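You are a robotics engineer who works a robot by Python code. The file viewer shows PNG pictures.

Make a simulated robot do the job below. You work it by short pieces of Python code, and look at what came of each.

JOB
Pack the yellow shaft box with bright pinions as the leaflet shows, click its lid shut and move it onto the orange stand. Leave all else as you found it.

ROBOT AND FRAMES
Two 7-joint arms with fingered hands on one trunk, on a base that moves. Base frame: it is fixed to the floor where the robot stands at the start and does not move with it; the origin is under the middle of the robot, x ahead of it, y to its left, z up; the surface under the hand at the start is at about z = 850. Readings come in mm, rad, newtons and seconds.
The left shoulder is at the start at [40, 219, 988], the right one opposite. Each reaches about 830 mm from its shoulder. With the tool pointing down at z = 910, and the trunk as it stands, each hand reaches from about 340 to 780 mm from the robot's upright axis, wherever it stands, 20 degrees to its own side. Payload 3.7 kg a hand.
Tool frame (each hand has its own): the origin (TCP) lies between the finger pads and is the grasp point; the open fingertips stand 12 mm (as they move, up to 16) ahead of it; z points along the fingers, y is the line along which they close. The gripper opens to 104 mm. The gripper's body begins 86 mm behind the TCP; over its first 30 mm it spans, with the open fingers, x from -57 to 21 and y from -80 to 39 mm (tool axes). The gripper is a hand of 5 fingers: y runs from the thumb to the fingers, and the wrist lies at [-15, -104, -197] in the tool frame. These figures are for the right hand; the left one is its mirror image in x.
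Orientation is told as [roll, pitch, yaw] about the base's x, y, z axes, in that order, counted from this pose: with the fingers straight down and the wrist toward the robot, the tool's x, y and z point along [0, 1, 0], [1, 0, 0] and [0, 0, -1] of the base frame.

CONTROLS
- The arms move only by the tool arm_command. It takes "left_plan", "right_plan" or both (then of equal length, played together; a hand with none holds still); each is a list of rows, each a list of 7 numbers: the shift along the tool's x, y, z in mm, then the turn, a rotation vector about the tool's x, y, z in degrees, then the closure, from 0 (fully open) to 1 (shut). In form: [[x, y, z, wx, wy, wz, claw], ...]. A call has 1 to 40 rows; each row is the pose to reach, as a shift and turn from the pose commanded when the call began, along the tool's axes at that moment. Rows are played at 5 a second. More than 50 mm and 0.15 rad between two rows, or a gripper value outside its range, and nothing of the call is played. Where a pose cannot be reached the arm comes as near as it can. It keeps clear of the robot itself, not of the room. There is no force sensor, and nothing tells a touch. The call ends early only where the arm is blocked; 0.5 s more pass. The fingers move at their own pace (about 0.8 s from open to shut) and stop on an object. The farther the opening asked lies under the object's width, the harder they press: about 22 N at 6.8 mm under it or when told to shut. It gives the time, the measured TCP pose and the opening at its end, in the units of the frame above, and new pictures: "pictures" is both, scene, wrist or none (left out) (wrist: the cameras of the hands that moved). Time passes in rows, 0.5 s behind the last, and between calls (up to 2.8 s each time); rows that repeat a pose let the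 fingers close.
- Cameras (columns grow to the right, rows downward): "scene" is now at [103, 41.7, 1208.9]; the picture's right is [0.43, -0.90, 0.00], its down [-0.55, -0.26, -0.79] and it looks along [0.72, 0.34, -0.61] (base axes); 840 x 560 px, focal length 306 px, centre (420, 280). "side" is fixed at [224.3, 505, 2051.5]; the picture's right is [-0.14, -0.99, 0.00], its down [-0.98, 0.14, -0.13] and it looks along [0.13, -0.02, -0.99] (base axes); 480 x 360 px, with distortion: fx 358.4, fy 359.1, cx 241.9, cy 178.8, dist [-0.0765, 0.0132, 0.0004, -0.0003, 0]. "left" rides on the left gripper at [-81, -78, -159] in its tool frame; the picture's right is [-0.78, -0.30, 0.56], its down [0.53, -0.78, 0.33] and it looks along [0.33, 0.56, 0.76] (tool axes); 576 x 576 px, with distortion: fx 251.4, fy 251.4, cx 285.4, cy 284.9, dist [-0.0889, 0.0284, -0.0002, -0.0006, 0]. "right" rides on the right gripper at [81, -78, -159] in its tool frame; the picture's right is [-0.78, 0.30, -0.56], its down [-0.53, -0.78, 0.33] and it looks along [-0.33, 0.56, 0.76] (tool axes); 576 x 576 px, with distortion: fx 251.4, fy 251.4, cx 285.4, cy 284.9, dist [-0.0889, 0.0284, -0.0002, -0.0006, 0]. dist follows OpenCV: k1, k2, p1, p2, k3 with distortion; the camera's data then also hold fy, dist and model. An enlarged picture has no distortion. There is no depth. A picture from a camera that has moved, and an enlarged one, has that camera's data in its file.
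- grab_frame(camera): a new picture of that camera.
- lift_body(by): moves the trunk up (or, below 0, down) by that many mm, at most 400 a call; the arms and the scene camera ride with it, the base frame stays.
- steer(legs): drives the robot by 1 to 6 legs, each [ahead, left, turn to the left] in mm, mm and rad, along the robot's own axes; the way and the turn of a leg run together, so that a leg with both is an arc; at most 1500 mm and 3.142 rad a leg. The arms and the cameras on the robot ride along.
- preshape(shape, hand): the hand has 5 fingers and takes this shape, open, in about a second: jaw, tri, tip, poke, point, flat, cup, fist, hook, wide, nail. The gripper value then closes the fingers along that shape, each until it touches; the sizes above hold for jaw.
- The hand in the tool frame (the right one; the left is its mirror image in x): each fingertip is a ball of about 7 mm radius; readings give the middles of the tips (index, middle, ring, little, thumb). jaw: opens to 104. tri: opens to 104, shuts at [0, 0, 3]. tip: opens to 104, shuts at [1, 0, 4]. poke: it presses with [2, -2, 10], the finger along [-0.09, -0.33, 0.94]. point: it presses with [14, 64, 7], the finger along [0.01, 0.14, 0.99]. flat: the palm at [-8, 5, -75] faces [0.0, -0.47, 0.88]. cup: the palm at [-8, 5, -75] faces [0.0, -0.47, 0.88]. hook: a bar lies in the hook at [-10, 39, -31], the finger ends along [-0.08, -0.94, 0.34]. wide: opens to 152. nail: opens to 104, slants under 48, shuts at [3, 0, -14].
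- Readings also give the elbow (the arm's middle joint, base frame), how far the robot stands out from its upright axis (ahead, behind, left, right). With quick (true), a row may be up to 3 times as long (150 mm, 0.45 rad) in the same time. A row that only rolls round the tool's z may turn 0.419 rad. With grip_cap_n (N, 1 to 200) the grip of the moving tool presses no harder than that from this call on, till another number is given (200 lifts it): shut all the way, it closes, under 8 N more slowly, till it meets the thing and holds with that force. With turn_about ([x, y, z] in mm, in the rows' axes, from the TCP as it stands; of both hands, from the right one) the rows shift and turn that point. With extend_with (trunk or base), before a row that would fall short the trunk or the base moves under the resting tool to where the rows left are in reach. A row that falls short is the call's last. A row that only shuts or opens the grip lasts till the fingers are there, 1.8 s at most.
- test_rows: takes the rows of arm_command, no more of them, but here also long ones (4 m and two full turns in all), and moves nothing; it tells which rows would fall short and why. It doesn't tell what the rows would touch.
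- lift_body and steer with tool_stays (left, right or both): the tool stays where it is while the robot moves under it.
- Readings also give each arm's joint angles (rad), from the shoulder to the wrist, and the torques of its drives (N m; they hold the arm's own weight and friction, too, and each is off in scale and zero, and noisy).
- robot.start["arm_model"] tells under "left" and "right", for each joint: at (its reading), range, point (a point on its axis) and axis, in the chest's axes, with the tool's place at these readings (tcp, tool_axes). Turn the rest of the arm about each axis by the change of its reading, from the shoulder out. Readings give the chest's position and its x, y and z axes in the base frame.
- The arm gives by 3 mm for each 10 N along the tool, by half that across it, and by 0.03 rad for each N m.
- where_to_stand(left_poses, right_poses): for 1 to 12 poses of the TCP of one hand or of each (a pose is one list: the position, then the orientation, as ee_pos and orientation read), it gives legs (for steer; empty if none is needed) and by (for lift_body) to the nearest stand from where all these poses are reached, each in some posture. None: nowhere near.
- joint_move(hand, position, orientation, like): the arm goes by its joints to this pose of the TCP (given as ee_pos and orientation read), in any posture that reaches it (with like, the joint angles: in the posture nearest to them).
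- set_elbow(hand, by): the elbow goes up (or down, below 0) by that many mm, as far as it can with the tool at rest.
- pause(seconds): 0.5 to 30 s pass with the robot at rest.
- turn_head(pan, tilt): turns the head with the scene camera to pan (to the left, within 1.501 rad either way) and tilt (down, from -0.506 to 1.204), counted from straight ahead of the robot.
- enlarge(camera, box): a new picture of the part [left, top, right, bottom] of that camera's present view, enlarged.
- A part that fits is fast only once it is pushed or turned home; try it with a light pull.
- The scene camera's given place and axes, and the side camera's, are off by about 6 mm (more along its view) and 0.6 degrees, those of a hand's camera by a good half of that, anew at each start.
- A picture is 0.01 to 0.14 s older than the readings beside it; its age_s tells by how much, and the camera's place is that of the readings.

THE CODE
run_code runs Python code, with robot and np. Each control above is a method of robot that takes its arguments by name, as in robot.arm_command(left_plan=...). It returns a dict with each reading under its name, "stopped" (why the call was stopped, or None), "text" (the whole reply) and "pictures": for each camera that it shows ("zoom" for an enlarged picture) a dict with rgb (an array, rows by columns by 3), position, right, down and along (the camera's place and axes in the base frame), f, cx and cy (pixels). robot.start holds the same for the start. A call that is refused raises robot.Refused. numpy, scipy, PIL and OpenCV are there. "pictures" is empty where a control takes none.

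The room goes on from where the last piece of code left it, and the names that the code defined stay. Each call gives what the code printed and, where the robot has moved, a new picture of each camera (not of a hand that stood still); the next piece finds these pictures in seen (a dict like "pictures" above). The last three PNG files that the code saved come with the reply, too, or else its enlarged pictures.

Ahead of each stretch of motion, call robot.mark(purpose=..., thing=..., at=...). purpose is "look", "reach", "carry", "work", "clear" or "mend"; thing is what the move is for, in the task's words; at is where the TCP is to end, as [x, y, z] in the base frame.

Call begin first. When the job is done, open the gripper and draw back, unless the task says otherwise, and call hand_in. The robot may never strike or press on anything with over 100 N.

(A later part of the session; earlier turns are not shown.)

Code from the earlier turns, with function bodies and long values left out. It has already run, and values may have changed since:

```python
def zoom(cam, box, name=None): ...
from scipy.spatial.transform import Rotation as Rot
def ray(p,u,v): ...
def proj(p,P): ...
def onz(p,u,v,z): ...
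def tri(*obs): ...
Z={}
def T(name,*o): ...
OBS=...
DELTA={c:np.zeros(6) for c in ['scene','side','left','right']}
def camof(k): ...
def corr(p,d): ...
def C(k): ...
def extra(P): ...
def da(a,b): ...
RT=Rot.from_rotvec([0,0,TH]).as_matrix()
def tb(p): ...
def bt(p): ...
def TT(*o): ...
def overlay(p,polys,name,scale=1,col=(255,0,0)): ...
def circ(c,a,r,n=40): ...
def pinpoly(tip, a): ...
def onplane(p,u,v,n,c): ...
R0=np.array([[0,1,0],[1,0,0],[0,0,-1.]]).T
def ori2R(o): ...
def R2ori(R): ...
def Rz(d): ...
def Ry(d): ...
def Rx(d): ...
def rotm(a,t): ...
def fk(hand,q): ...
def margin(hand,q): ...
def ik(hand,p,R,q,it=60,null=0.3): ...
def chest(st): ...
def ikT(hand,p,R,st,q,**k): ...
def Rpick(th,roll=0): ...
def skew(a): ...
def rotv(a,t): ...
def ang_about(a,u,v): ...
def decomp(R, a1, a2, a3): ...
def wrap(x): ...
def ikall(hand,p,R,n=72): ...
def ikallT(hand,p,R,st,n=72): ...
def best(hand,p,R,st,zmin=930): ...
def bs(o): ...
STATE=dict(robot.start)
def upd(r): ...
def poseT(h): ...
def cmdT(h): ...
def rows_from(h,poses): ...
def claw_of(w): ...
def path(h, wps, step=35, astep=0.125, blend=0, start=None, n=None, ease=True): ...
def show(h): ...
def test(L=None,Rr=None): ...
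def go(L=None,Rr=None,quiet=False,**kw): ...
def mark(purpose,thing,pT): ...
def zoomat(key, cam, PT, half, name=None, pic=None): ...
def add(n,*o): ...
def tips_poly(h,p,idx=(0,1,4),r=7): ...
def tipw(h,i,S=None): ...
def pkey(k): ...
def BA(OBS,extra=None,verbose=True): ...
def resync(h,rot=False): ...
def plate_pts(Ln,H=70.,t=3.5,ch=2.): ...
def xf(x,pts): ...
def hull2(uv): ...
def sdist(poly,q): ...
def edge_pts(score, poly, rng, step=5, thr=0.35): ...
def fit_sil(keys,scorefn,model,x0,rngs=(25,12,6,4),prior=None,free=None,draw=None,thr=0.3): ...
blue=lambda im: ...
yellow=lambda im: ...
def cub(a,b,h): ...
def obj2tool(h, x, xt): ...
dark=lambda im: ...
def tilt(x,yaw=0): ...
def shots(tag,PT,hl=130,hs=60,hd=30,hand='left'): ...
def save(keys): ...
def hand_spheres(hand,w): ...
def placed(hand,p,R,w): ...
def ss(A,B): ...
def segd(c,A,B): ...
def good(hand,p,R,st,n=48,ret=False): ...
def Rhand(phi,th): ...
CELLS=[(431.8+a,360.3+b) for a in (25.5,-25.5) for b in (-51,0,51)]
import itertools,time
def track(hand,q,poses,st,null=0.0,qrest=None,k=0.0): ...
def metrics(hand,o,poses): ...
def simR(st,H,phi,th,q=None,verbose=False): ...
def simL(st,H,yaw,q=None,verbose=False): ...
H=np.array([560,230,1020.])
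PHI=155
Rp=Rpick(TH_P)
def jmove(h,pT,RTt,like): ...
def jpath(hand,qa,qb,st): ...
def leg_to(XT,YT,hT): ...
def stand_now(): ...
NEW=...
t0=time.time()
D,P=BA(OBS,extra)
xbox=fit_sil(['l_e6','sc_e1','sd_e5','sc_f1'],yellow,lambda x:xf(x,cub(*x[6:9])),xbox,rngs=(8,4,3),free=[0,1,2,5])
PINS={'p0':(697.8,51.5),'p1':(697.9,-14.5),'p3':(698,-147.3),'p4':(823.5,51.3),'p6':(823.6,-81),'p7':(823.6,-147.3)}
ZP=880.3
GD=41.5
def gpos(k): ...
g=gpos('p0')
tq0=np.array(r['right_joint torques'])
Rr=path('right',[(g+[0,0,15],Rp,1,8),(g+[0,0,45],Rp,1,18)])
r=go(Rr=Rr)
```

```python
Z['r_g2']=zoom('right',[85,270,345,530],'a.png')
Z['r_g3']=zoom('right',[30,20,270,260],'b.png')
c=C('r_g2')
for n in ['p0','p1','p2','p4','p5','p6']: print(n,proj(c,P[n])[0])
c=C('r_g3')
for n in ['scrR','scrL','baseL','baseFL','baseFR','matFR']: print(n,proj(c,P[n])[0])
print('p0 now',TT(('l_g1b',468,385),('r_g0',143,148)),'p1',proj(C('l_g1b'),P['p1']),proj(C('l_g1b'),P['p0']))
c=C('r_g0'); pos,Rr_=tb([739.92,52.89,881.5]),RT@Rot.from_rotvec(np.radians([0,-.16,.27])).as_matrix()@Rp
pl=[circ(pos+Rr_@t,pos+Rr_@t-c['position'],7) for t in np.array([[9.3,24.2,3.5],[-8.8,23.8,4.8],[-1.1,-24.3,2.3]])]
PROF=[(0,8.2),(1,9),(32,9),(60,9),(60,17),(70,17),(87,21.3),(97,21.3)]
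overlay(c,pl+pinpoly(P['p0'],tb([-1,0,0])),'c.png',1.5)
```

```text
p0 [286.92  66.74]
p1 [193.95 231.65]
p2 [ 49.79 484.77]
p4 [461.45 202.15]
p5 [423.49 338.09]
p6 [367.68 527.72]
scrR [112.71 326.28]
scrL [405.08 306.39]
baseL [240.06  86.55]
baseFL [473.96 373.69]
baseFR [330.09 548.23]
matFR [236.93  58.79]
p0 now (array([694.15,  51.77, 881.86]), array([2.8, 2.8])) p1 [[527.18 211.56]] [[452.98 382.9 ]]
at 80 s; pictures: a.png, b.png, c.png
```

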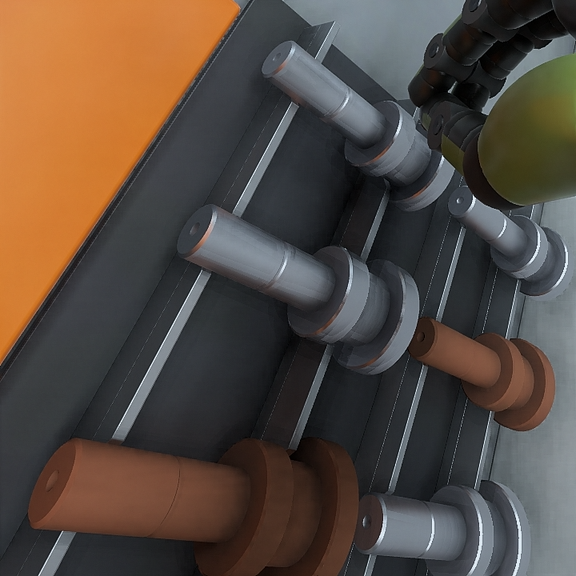

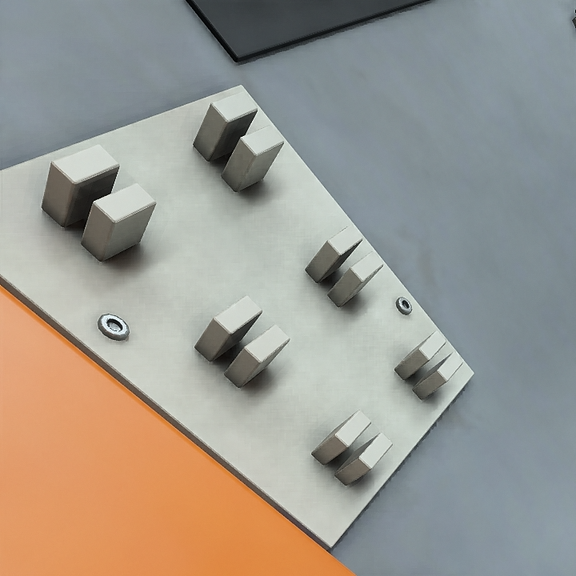

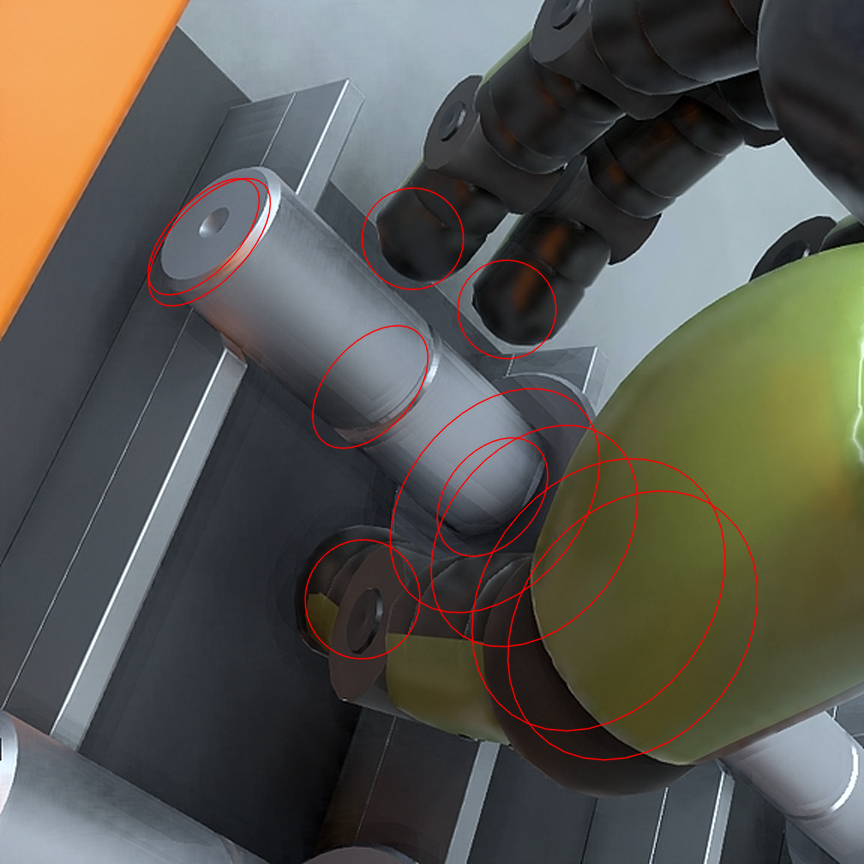

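```python
t0_,e=TT(('r_g2',277,60),('l_g1b',468,385)); print(t0_,e)
PINS['p0']=(t0_[0],51.5)
TH_P=8; Rp=Rpick(TH_P); Rh=Rhand(PHI,TH_P); GD=42.5
def gpos(k): return np.array([PINS[k][0]+GD,PINS[k][1],ZP-1.0])
g=gpos('p0'); mark('mend','first bright pinion',g)
resync('right'); p,R=cmdT('right')
Rr=[(p,R,claw_of(20))]
Rr+=path('right',[(g+[0,0,30],Rp,claw_of(34),14),(g,Rp,claw_of(32),10)],blend=0.6,start=Rr[-1])
r=go(Rr=Rr); print(r['right_fingertips'])
zoomat('r_g4','right',g,70,'a.png')
resync('right')
r=go(Rr=[(g,Rp,claw_of(22)),(g,Rp,1.0)]); print(r['right_fingertips'],r['right_joint torques']); tq0=np.array(r['right_joint torques'])
zoomat('r_g5','right',g,70,'b.png');zoomat('l_g5b','left',g,48,'c.png');
```

```text
[692.65  51.35 879.67] [0.32 0.32]
right at [734.64  52.47 879.3 ] err [-0.5   0.97  0.  ] rot err [ 0.17 -0.02 -0.13] w 31.6 q [0.658, 1.346, -0.859, 1.869, 1.522, -0.805, -0.524] elbow [ 587.53 -313.65 1122.2 ]
[[8.7, 23.9, 4.1], [-8.0, 22.7, 4.1], [-24.9, -6.8, -55.8], [-35.8, -7.9, -62.0], [0.5, -23.5, 2.3]]
right at [734.72  50.22 878.6 ] err [-0.43 -1.28 -0.7 ] rot err [ 0.17 -0.02 -0.13] w 11.0 q [0.656, 1.347, -0.859, 1.868, 1.527, -0.803, -0.531] elbow [ 586.03 -312.45 1120.8 ]
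[[8.0, 13.1, 4.3], [-8.5, 13.8, 4.2], [-24.9, -7.1, -59.3], [-35.5, -7.4, -65.3], [0.2, -11.8, 2.9]] [9.0, 9.09, 7.57, 1.71, -0.02, 0.83, -0.01]
at 84 s; pictures: scene, right, side, a.png, b.png, c.png
```

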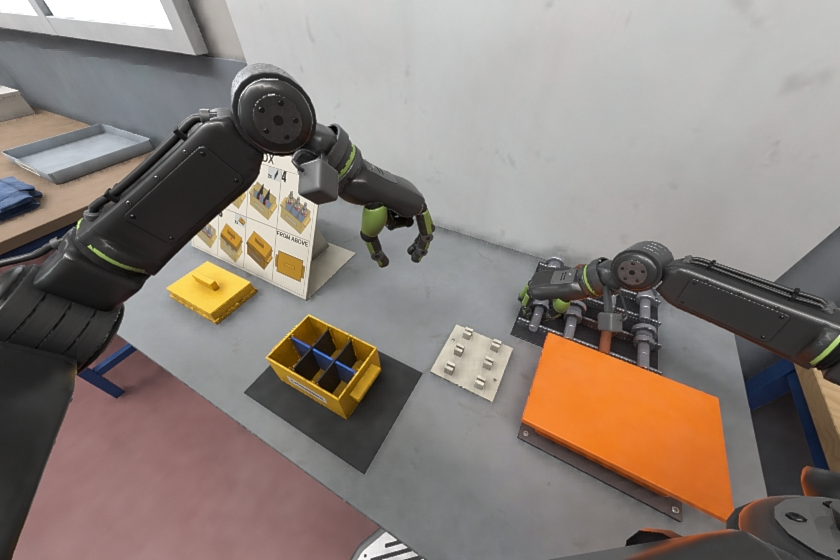

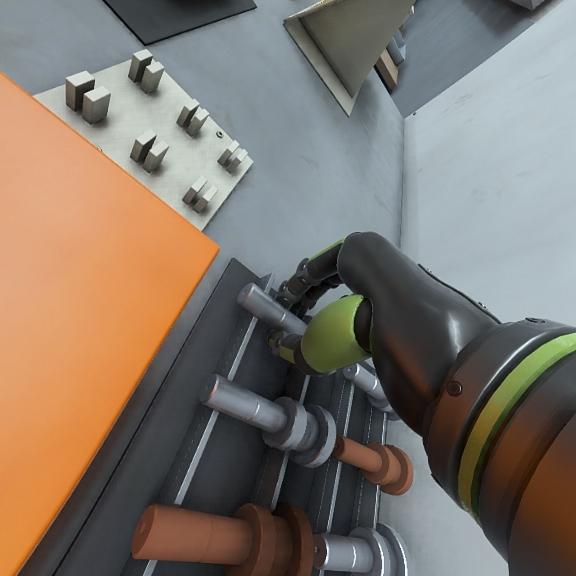

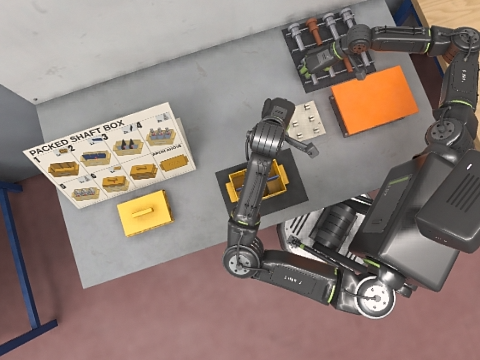

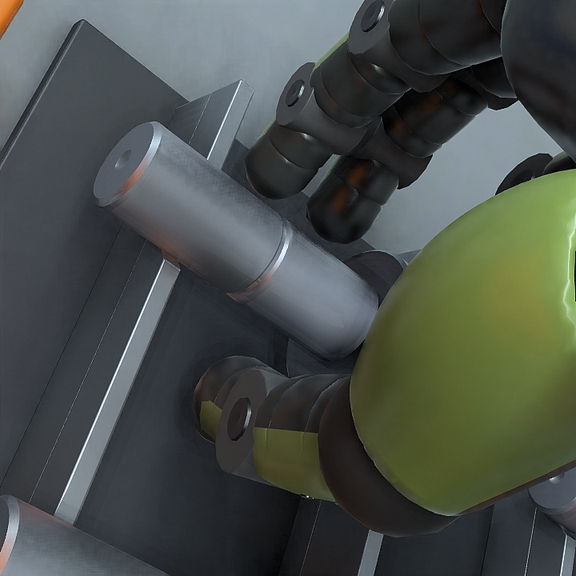

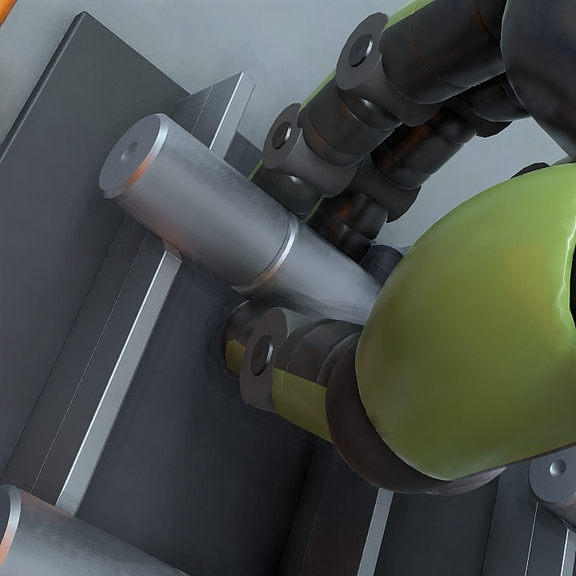

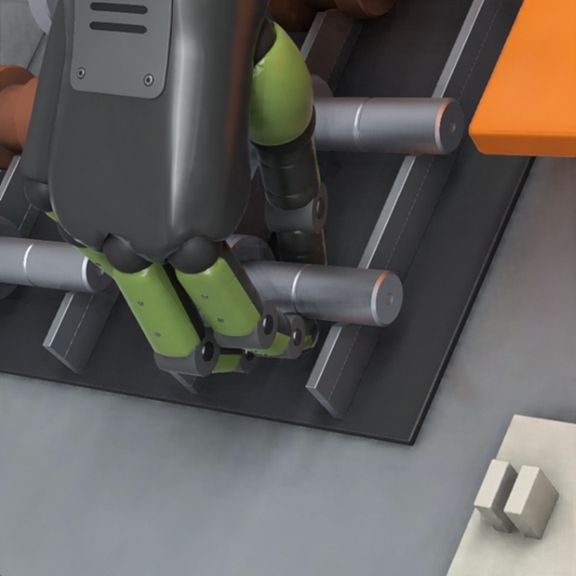

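```python
mark('carry','first bright pinion',H)
r=go(Rr=[(g+[0,0,z],Rp,1) for z in (2,6,10)]); print(r['right_fingertips'],np.array(r['right_joint torques'])-tq0)
zoomat('r_g6','right',g,80,'a.png');zoomat('l_g6b','left',g,48,'b.png');zoomat('sc_g6b','scene',g,30,'c.png');
```

```text
right at [737.59  50.28 887.3 ] err [ 2.44 -1.22 -2.  ] rot err [ 0.06 -0.14 -0.13] w 10.6 q [0.668, 1.356, -0.848, 1.874, 1.536, -0.824, -0.525] elbow [ 586.52 -314.17 1123.5 ]
[[8.0, 10.5, 4.2], [-9.3, 12.8, 4.3], [-24.5, -5.2, -64.6], [-37.2, -5.1, -71.3], [-0.7, -11.0, 1.9]] [ 0.75 -0.63  0.46  1.99  0.91 -0.03  0.24]
at 85 s; pictures: scene, right, side, a.png, b.png, c.png
```

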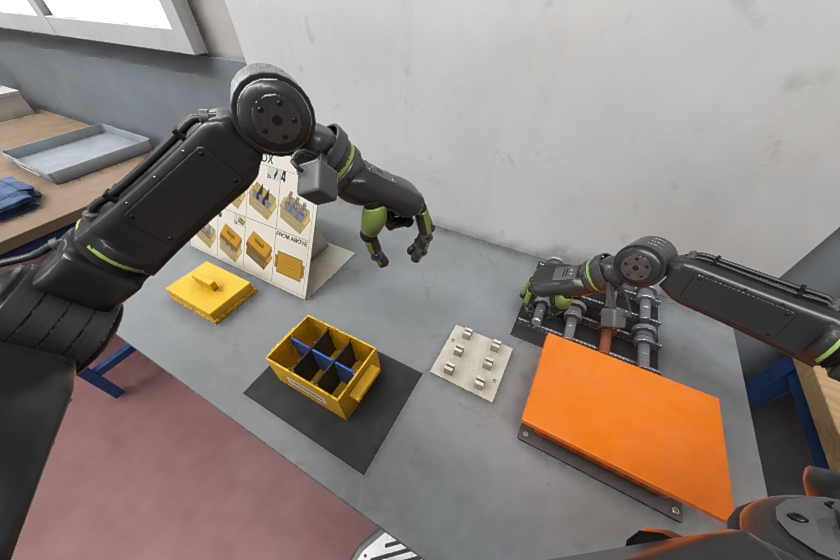

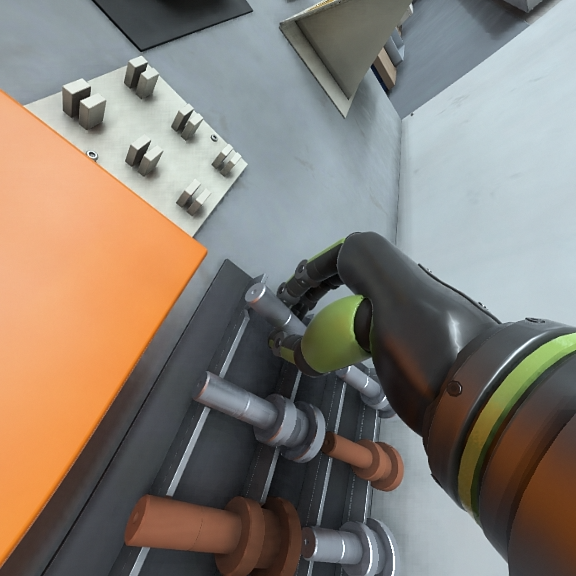

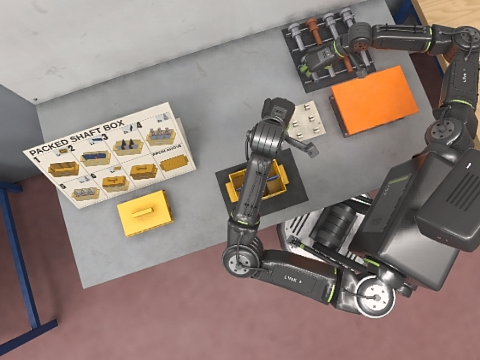

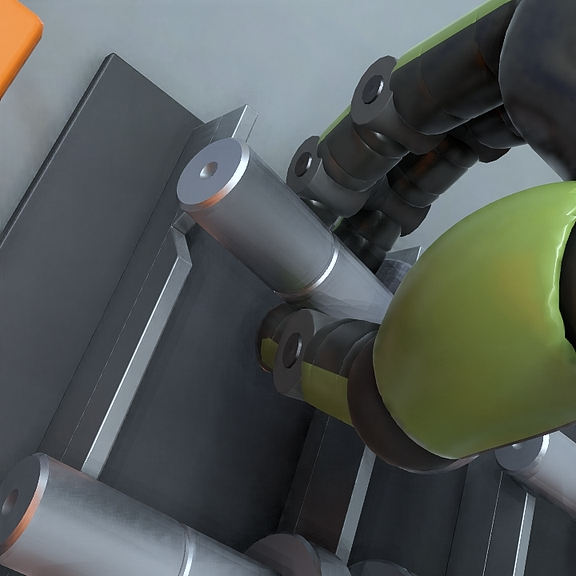

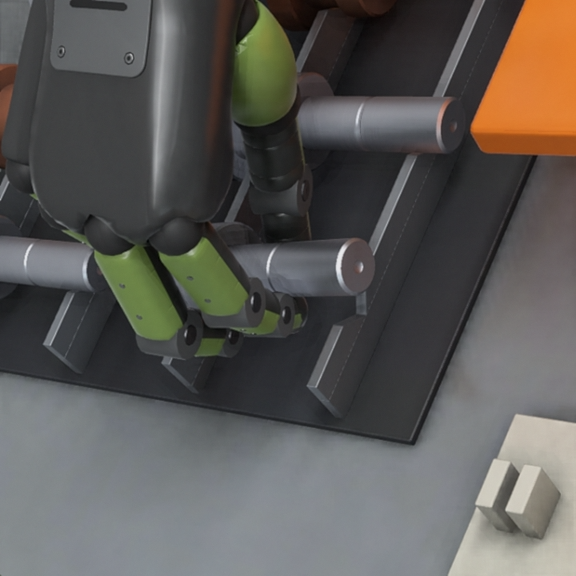

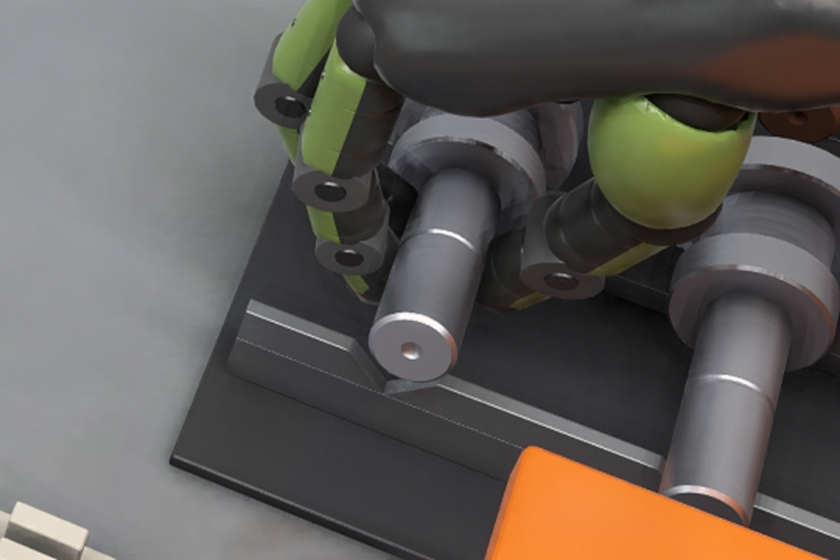

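```python
print('tip',TT(('r_g6',208,169),('l_g6b',360,267),('sc_g6b',412,350)))
print('rail far',TT(('l_g6b',307,388),('sc_g6b',251,299),('r_g6',257,108)),'near',TT(('l_g6b',316,393),('sc_g6b',249,304),('r_g6',247,104)))
print('plate',TT(('l_g6b',413,442),('sc_g6b',170,459),('r_g6',111,53)))
print('rear rail',TT(('l_g1b',239,446),('sc_g1b',260,266)),TT(('l_g1b',249,450),('sc_g1b',258,271)),'3rd',TT(('l_g1b',122,427),('r_f1',527,257)))
ST1=stand_now()
def boxd(A,lo,hi): return (np.linalg.norm(np.maximum(np.maximum(np.array(lo)-A[:,:3],A[:,:3]-hi),0),axis=1)-A[:,3]).min()
for th in (18,25,30,35):
    print(th,[ (k,round(boxd(placed('right',np.array([PINS[k][0]+28,PINS[k][1],882.]),Rpick(th),32),[480,-221,850],[649.5,28.5,939.5]),1)) for k in PINS])
for yaw in (45,90,135):
    print(yaw,[round(float(good('right',(x,y,z),Rz(yaw)@R0,ST1)),2) for x,y in CELLS for z in (935,1040)])
# mass from the joint torques
q=np.array(STATE['right_joint angles']); pp,RR,pts,axs=fk('right',q); print('Nm per N of weight',np.cross(axs,pp-pts)[:,2]/1000)
```

```text
tip (array([695.26,  49.97, 900.06]), array([0.31, 0.66, 0.41]))
rail far (array([710.37,  84.42, 879.34]), array([0.33, 0.49, 0.22])) near (array([708.36,  84.61, 878.01]), array([1.33, 1.66, 0.36]))
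plate (array([679.58,  87.79, 854.53]), array([0.69, 0.38, 0.6 ]))
rear rail (array([777.29,  84.08, 877.11]), array([0.05, 0.05])) (array([774.08,  84.28, 876.69]), array([1.26, 1.26])) 3rd (array([835.19,  84.65, 879.12]), array([0.84, 0.84]))
18 [('p0', np.float64(30.0)), ('p1', np.float64(31.3)), ('p3', np.float64(31.4)), ('p4', np.float64(76.7)), ('p6', np.float64(76.8)), ('p7', np.float64(77.7))]
25 [('p0', np.float64(20.9)), ('p1', np.float64(20.9)), ('p3', np.float64(21.0)), ('p4', np.float64(53.1)), ('p6', np.float64(53.1)), ('p7', np.float64(54.4))]
30 [('p0', np.float64(13.2)), ('p1', np.float64(13.6)), ('p3', np.float64(13.6)), ('p4', np.float64(36.2)), ('p6', np.float64(36.3)), ('p7', np.float64(37.9))]
35 [('p0', np.float64(5.4)), ('p1', np.float64(6.3)), ('p3', np.float64(6.4)), ('p4', np.float64(19.6)), ('p6', np.float64(19.6)), ('p7', np.float64(21.8))]
45 [0.47, 0.47, 0.34, 0.34, 0.15, 0.15, 0.28, 0.3, 0.15, 0.15, -0.02, -0.02]
90 [0.47, 0.47, 0.66, 0.66, 0.45, 0.45, 0.41, 0.42, 0.51, 0.51, 0.31, 0.31]
135 [0.65, 0.61, 0.61, 0.58, 0.38, 0.37, 0.65, 0.66, 0.53, 0.53, 0.3, 0.3]
Nm per N of weight [0.41 0.1  0.38 0.08 0.03 0.1  0.  ]
at 85 s; pictures: none, as the robot has not moved
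```

```python
TH_P=25; Rp8=Rp; Rp=Rpick(TH_P); GD=30
def gpos(k): return np.array([PINS[k][0]+GD,PINS[k][1],ZP+0.5])
p,R=cmdT('right'); mark('mend','first bright pinion',gpos('p0'))
Rr=[(g+[1.5,0,6],R,1),(g+[2.5,0,2],R,1),(g+[3,0,-1],R,1),(g+[3,0,-1],R,claw_of(18)),(g+[3,0,-1],R,claw_of(32))]
r=go(Rr=Rr); print(r['right_fingertips'])
zoomat('r_g7','right',g,80,'a.png');zoomat('l_g7b','left',g,48,'b.png');
```

```text
right at [738.14  51.6  878.7 ] err [-0.01  0.1   0.4 ] rot err [ 0.17 -0.14 -0.13] w 31.3 q [0.658, 1.339, -0.855, 1.854, 1.531, -0.808, -0.541] elbow [ 589.51 -310.77 1117.3 ]
[[9.1, 23.3, 4.0], [-9.4, 24.4, 4.7], [-25.0, -7.6, -57.9], [-35.5, -8.4, -62.5], [-0.4, -24.2, 3.0]]
at 87 s; pictures: scene, right, side, a.png, b.png
```

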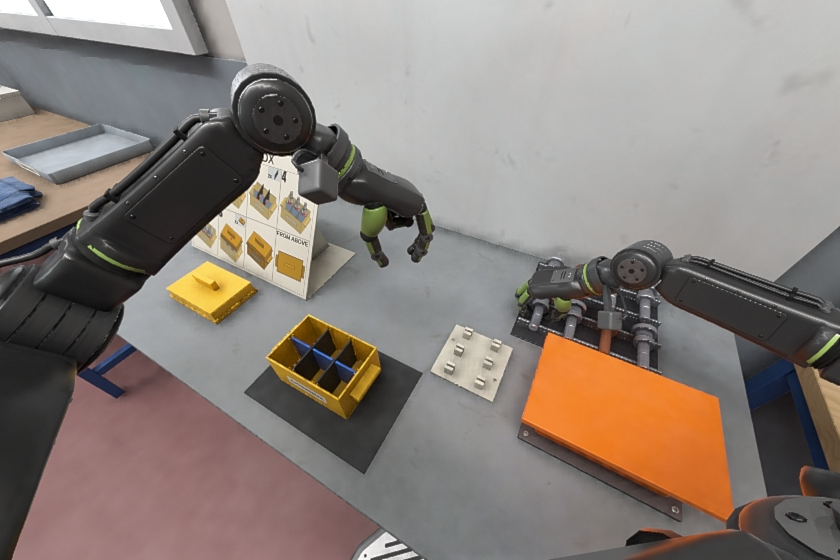

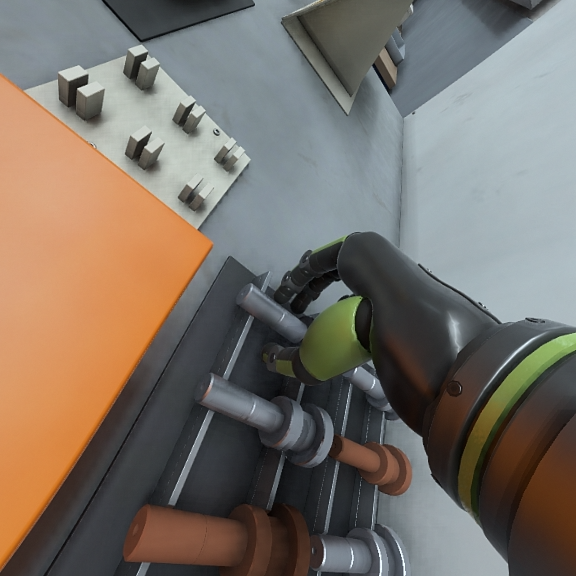

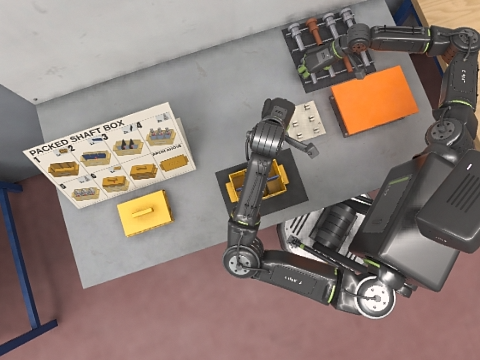

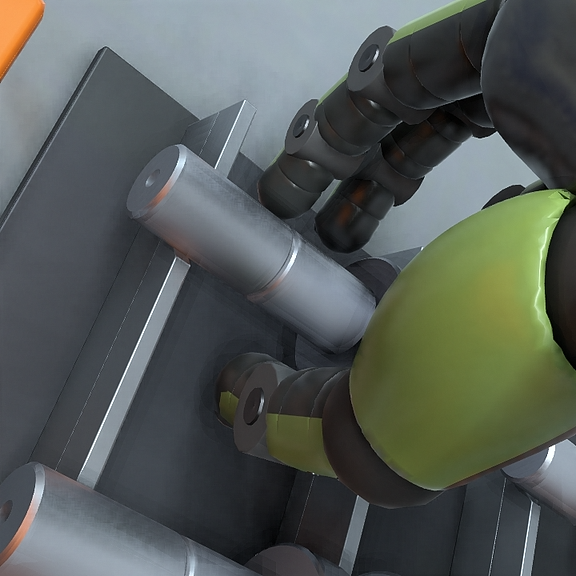

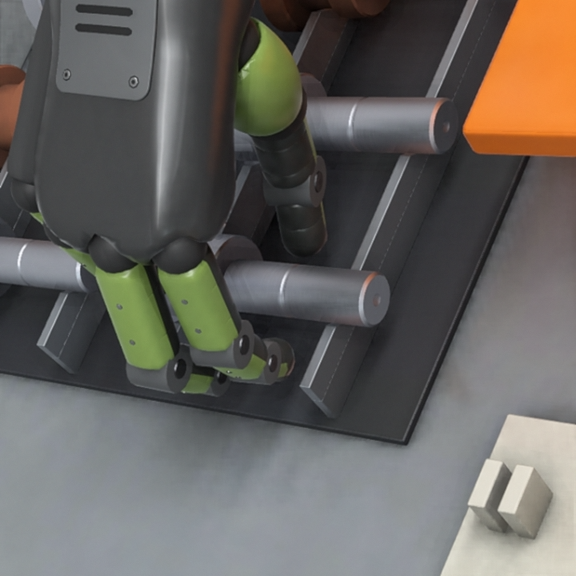

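```python
t0_,e=TT(('r_g7',153,179),('l_g7b',377,299)); print(t0_,e)
g=np.array([727.5,51.5,ZP+0.3])
Rr=path('right',[(g,Rp,claw_of(30),10)],astep=0.11)
r=go(Rr=Rr); print(r['right_fingertips'])
resync('right')
r=go(Rr=[(g,Rp,claw_of(22)),(g,Rp,1.0)]); print(r['right_fingertips'],[bt(tipw('right',i)) for i in (0,1,4)]); tq0=np.array(r['right_joint torques'])
zoomat('r_g8','right',g,80,'a.png');zoomat('l_g8b','left',g,48,'b.png');zoomat('sc_g8b','scene',g,30,'c.png');
```

```text
[695.09  51.69 882.21] [0.94 0.94]
right at [728.1   51.78 880.7 ] err [0.6  0.28 0.1 ] rot err [ 0.06 -0.04  0.1 ] w 29.8 q [0.559, 1.421, -0.883, 2.1, 0.949, -0.651, -0.164] elbow [ 578.01 -329.44 1135.9 ]
[[8.7, 22.3, 3.8], [-8.7, 22.8, 3.9], [-25.1, -7.0, -56.2], [-35.7, -7.9, -62.4], [0.0, -23.3, 2.5]]
right at [727.53  51.49 880.4 ] err [ 0.03 -0.01 -0.2 ] rot err [-0.06  0.13  0.21] w 20.4 q [0.559, 1.421, -0.885, 2.1, 0.953, -0.653, -0.166] elbow [ 578.01 -329.44 1135.9 ]
[[8.3, 13.9, 3.1], [-8.6, 15.2, 2.1], [-23.1, -6.4, -64.1], [-36.6, -7.3, -68.9], [0.2, -12.4, 0.8]] [array([721.26,  65.36, 874.08]), array([736.16,  66.72, 882.1 ]), array([727.74,  39.09, 879.6 ])]
at 90 s; pictures: scene, right, side, a.png, b.png, c.png
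```

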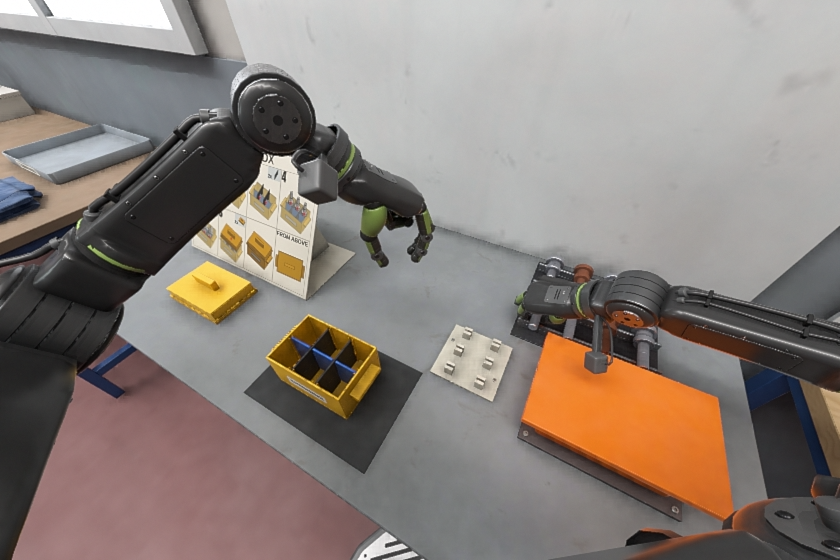

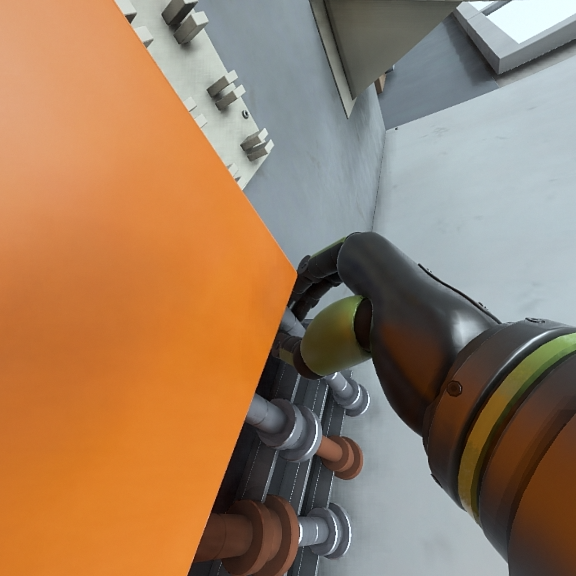

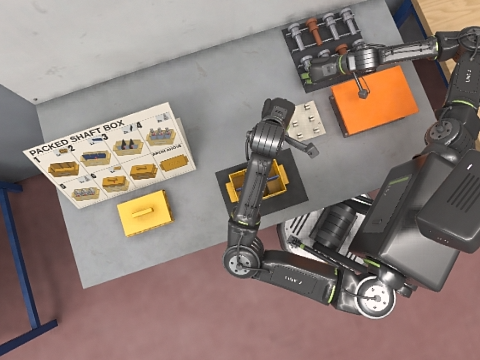

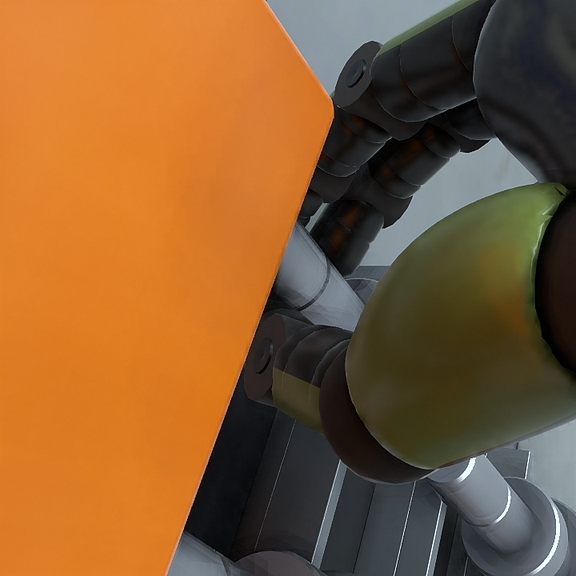

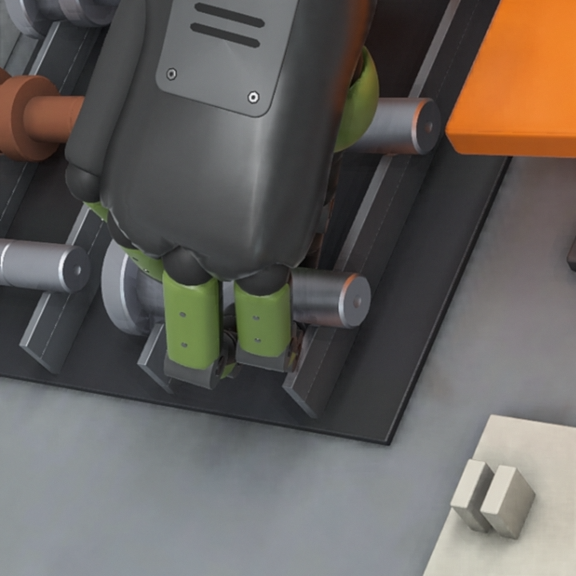

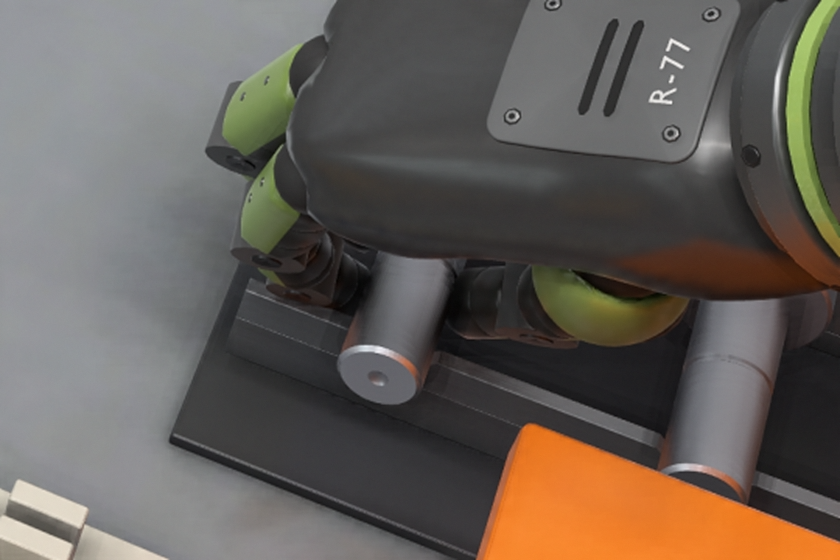

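```python
mark('carry','first bright pinion',(456.5,309.5,930))
Rr=[(g+d,Rp,1) for d in ([0.3,0,3],[1.5,0,9],[4,0,16],[8,0,24],[11,0,30])]
r=go(Rr=Rr); print(r['right_fingertips'],np.array(r['right_joint torques'])-tq0)
gg=g+[15,0,25]
zoomat('r_g9','right',gg,80,'a.png');zoomat('l_g9b','left',gg,48,'b.png');zoomat('sc_g9b','scene',gg,30,'c.png');
```

```text
right at [738.8   50.76 909.6 ] err [ 0.3  -0.74 -1.  ] rot err [-0.06  0.13  0.21] w 13.5 q [0.621, 1.44, -0.846, 2.093, 1.086, -0.71, -0.25] elbow [ 574.9  -328.14 1142.3 ]
[[9.0, 13.1, 4.6], [-9.1, 15.0, 3.0], [-24.7, -5.6, -65.2], [-36.9, -5.3, -71.0], [0.0, -10.8, 2.0]] [ 0.84 -0.16  1.66  0.15  0.02  0.33 -0.02]
at 91 s; pictures: scene, right, side, a.png, b.png, c.png
```

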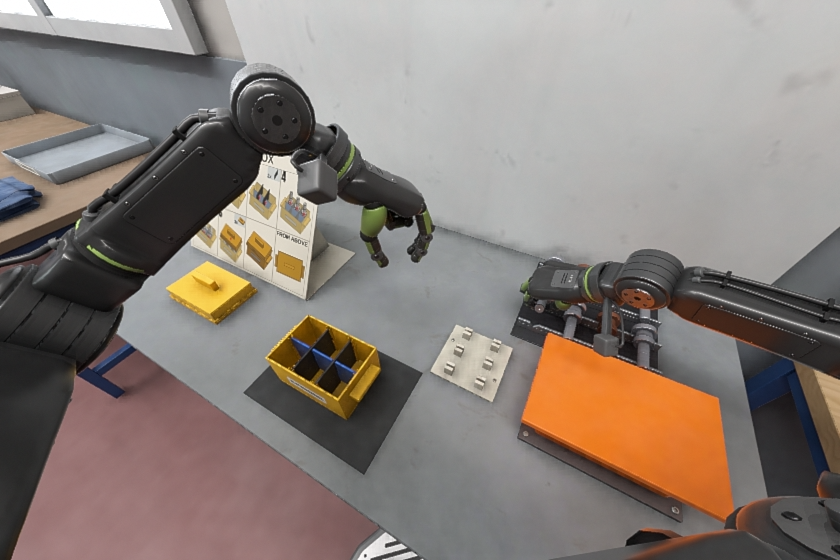

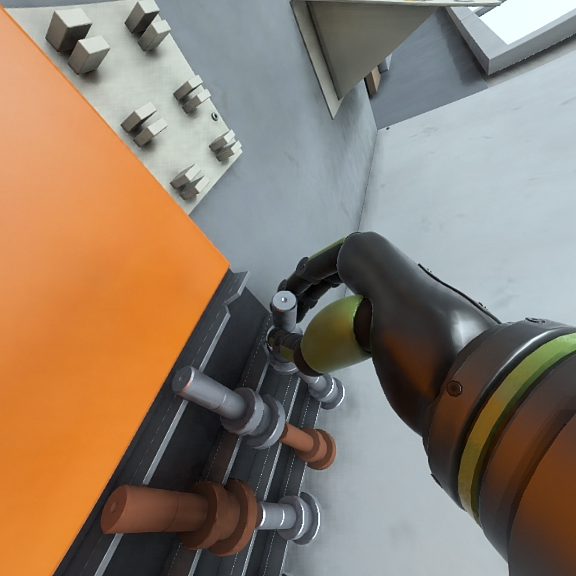

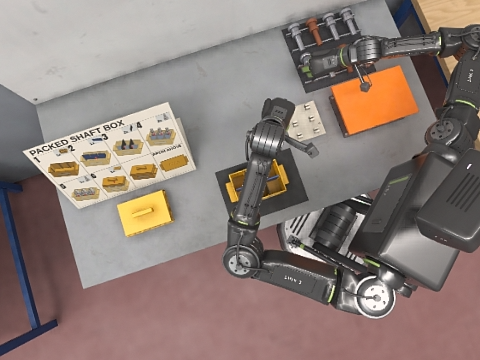

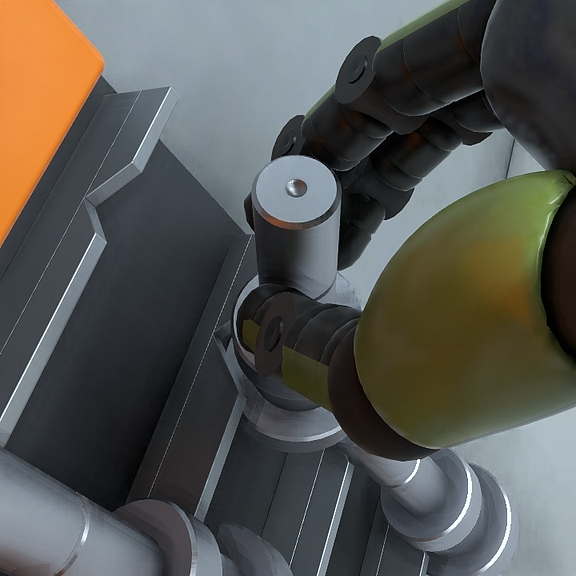

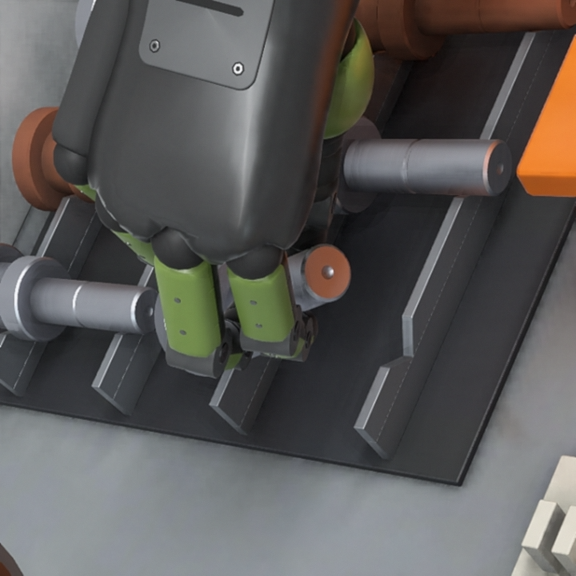

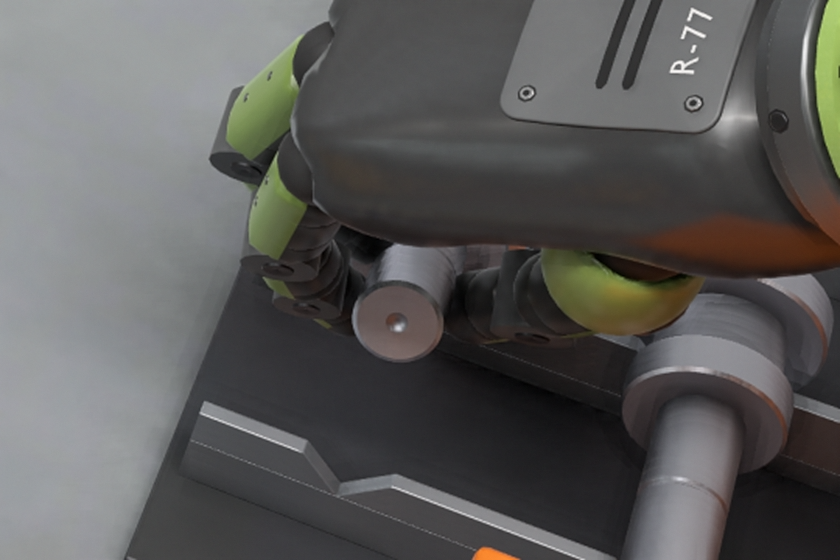

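```python
t1,e=TT(('r_g9',296,186),('l_g9b',328,271),('sc_g9b',397,322)); p,R=poseT('right'); print(t1,e,'tool',(t1-p)@R,[bt(tipw('right',i)) for i in (0,1,4)])
Rr=[(g+d,Rpick(th),1) for d,th in (([15,0,36],25),([20,0,42],25),([25,0,47],25),([30,0,53],24),([33,0,60],22),([35,0,68],19),([36,0,78],15))]
r=go(Rr=Rr); print(r['right_fingertips'],np.array(r['right_joint torques'])-tq0)
gg=g+[36,0,60]
zoomat('r_g10','right',gg,80,'a.png');zoomat('l_g10b','left',gg,55,'b.png');zoomat('sc_g10b','scene',gg,35,'c.png');
```

```text
[711.42  54.21 925.02] [0.85 1.26 0.7 ] tool [ 18.34   3.53 -25.5 ] [array([732.52,  63.83, 901.63]), array([748.26,  65.8 , 910.69]), array([739.68,  39.96, 907.8 ])]
right at [762.94  50.84 958.6 ] err [-0.56 -0.66  0.  ] rot err [ 0.06 -0.07 -0.02] w 12.3 q [0.773, 1.379, -0.754, 1.908, 1.503, -0.951, -0.506] elbow [ 590.94 -312.87 1137.3 ]
[[8.3, 12.4, 4.6], [-9.4, 14.0, 3.0], [-24.7, -5.6, -65.2], [-36.9, -5.3, -71.0], [1.7, -9.8, 2.0]] [ 3.26  0.41  2.13 -0.4  -0.03  0.34  0.05]
at 93 s; pictures: scene, right, side, a.png, b.png, c.png
```

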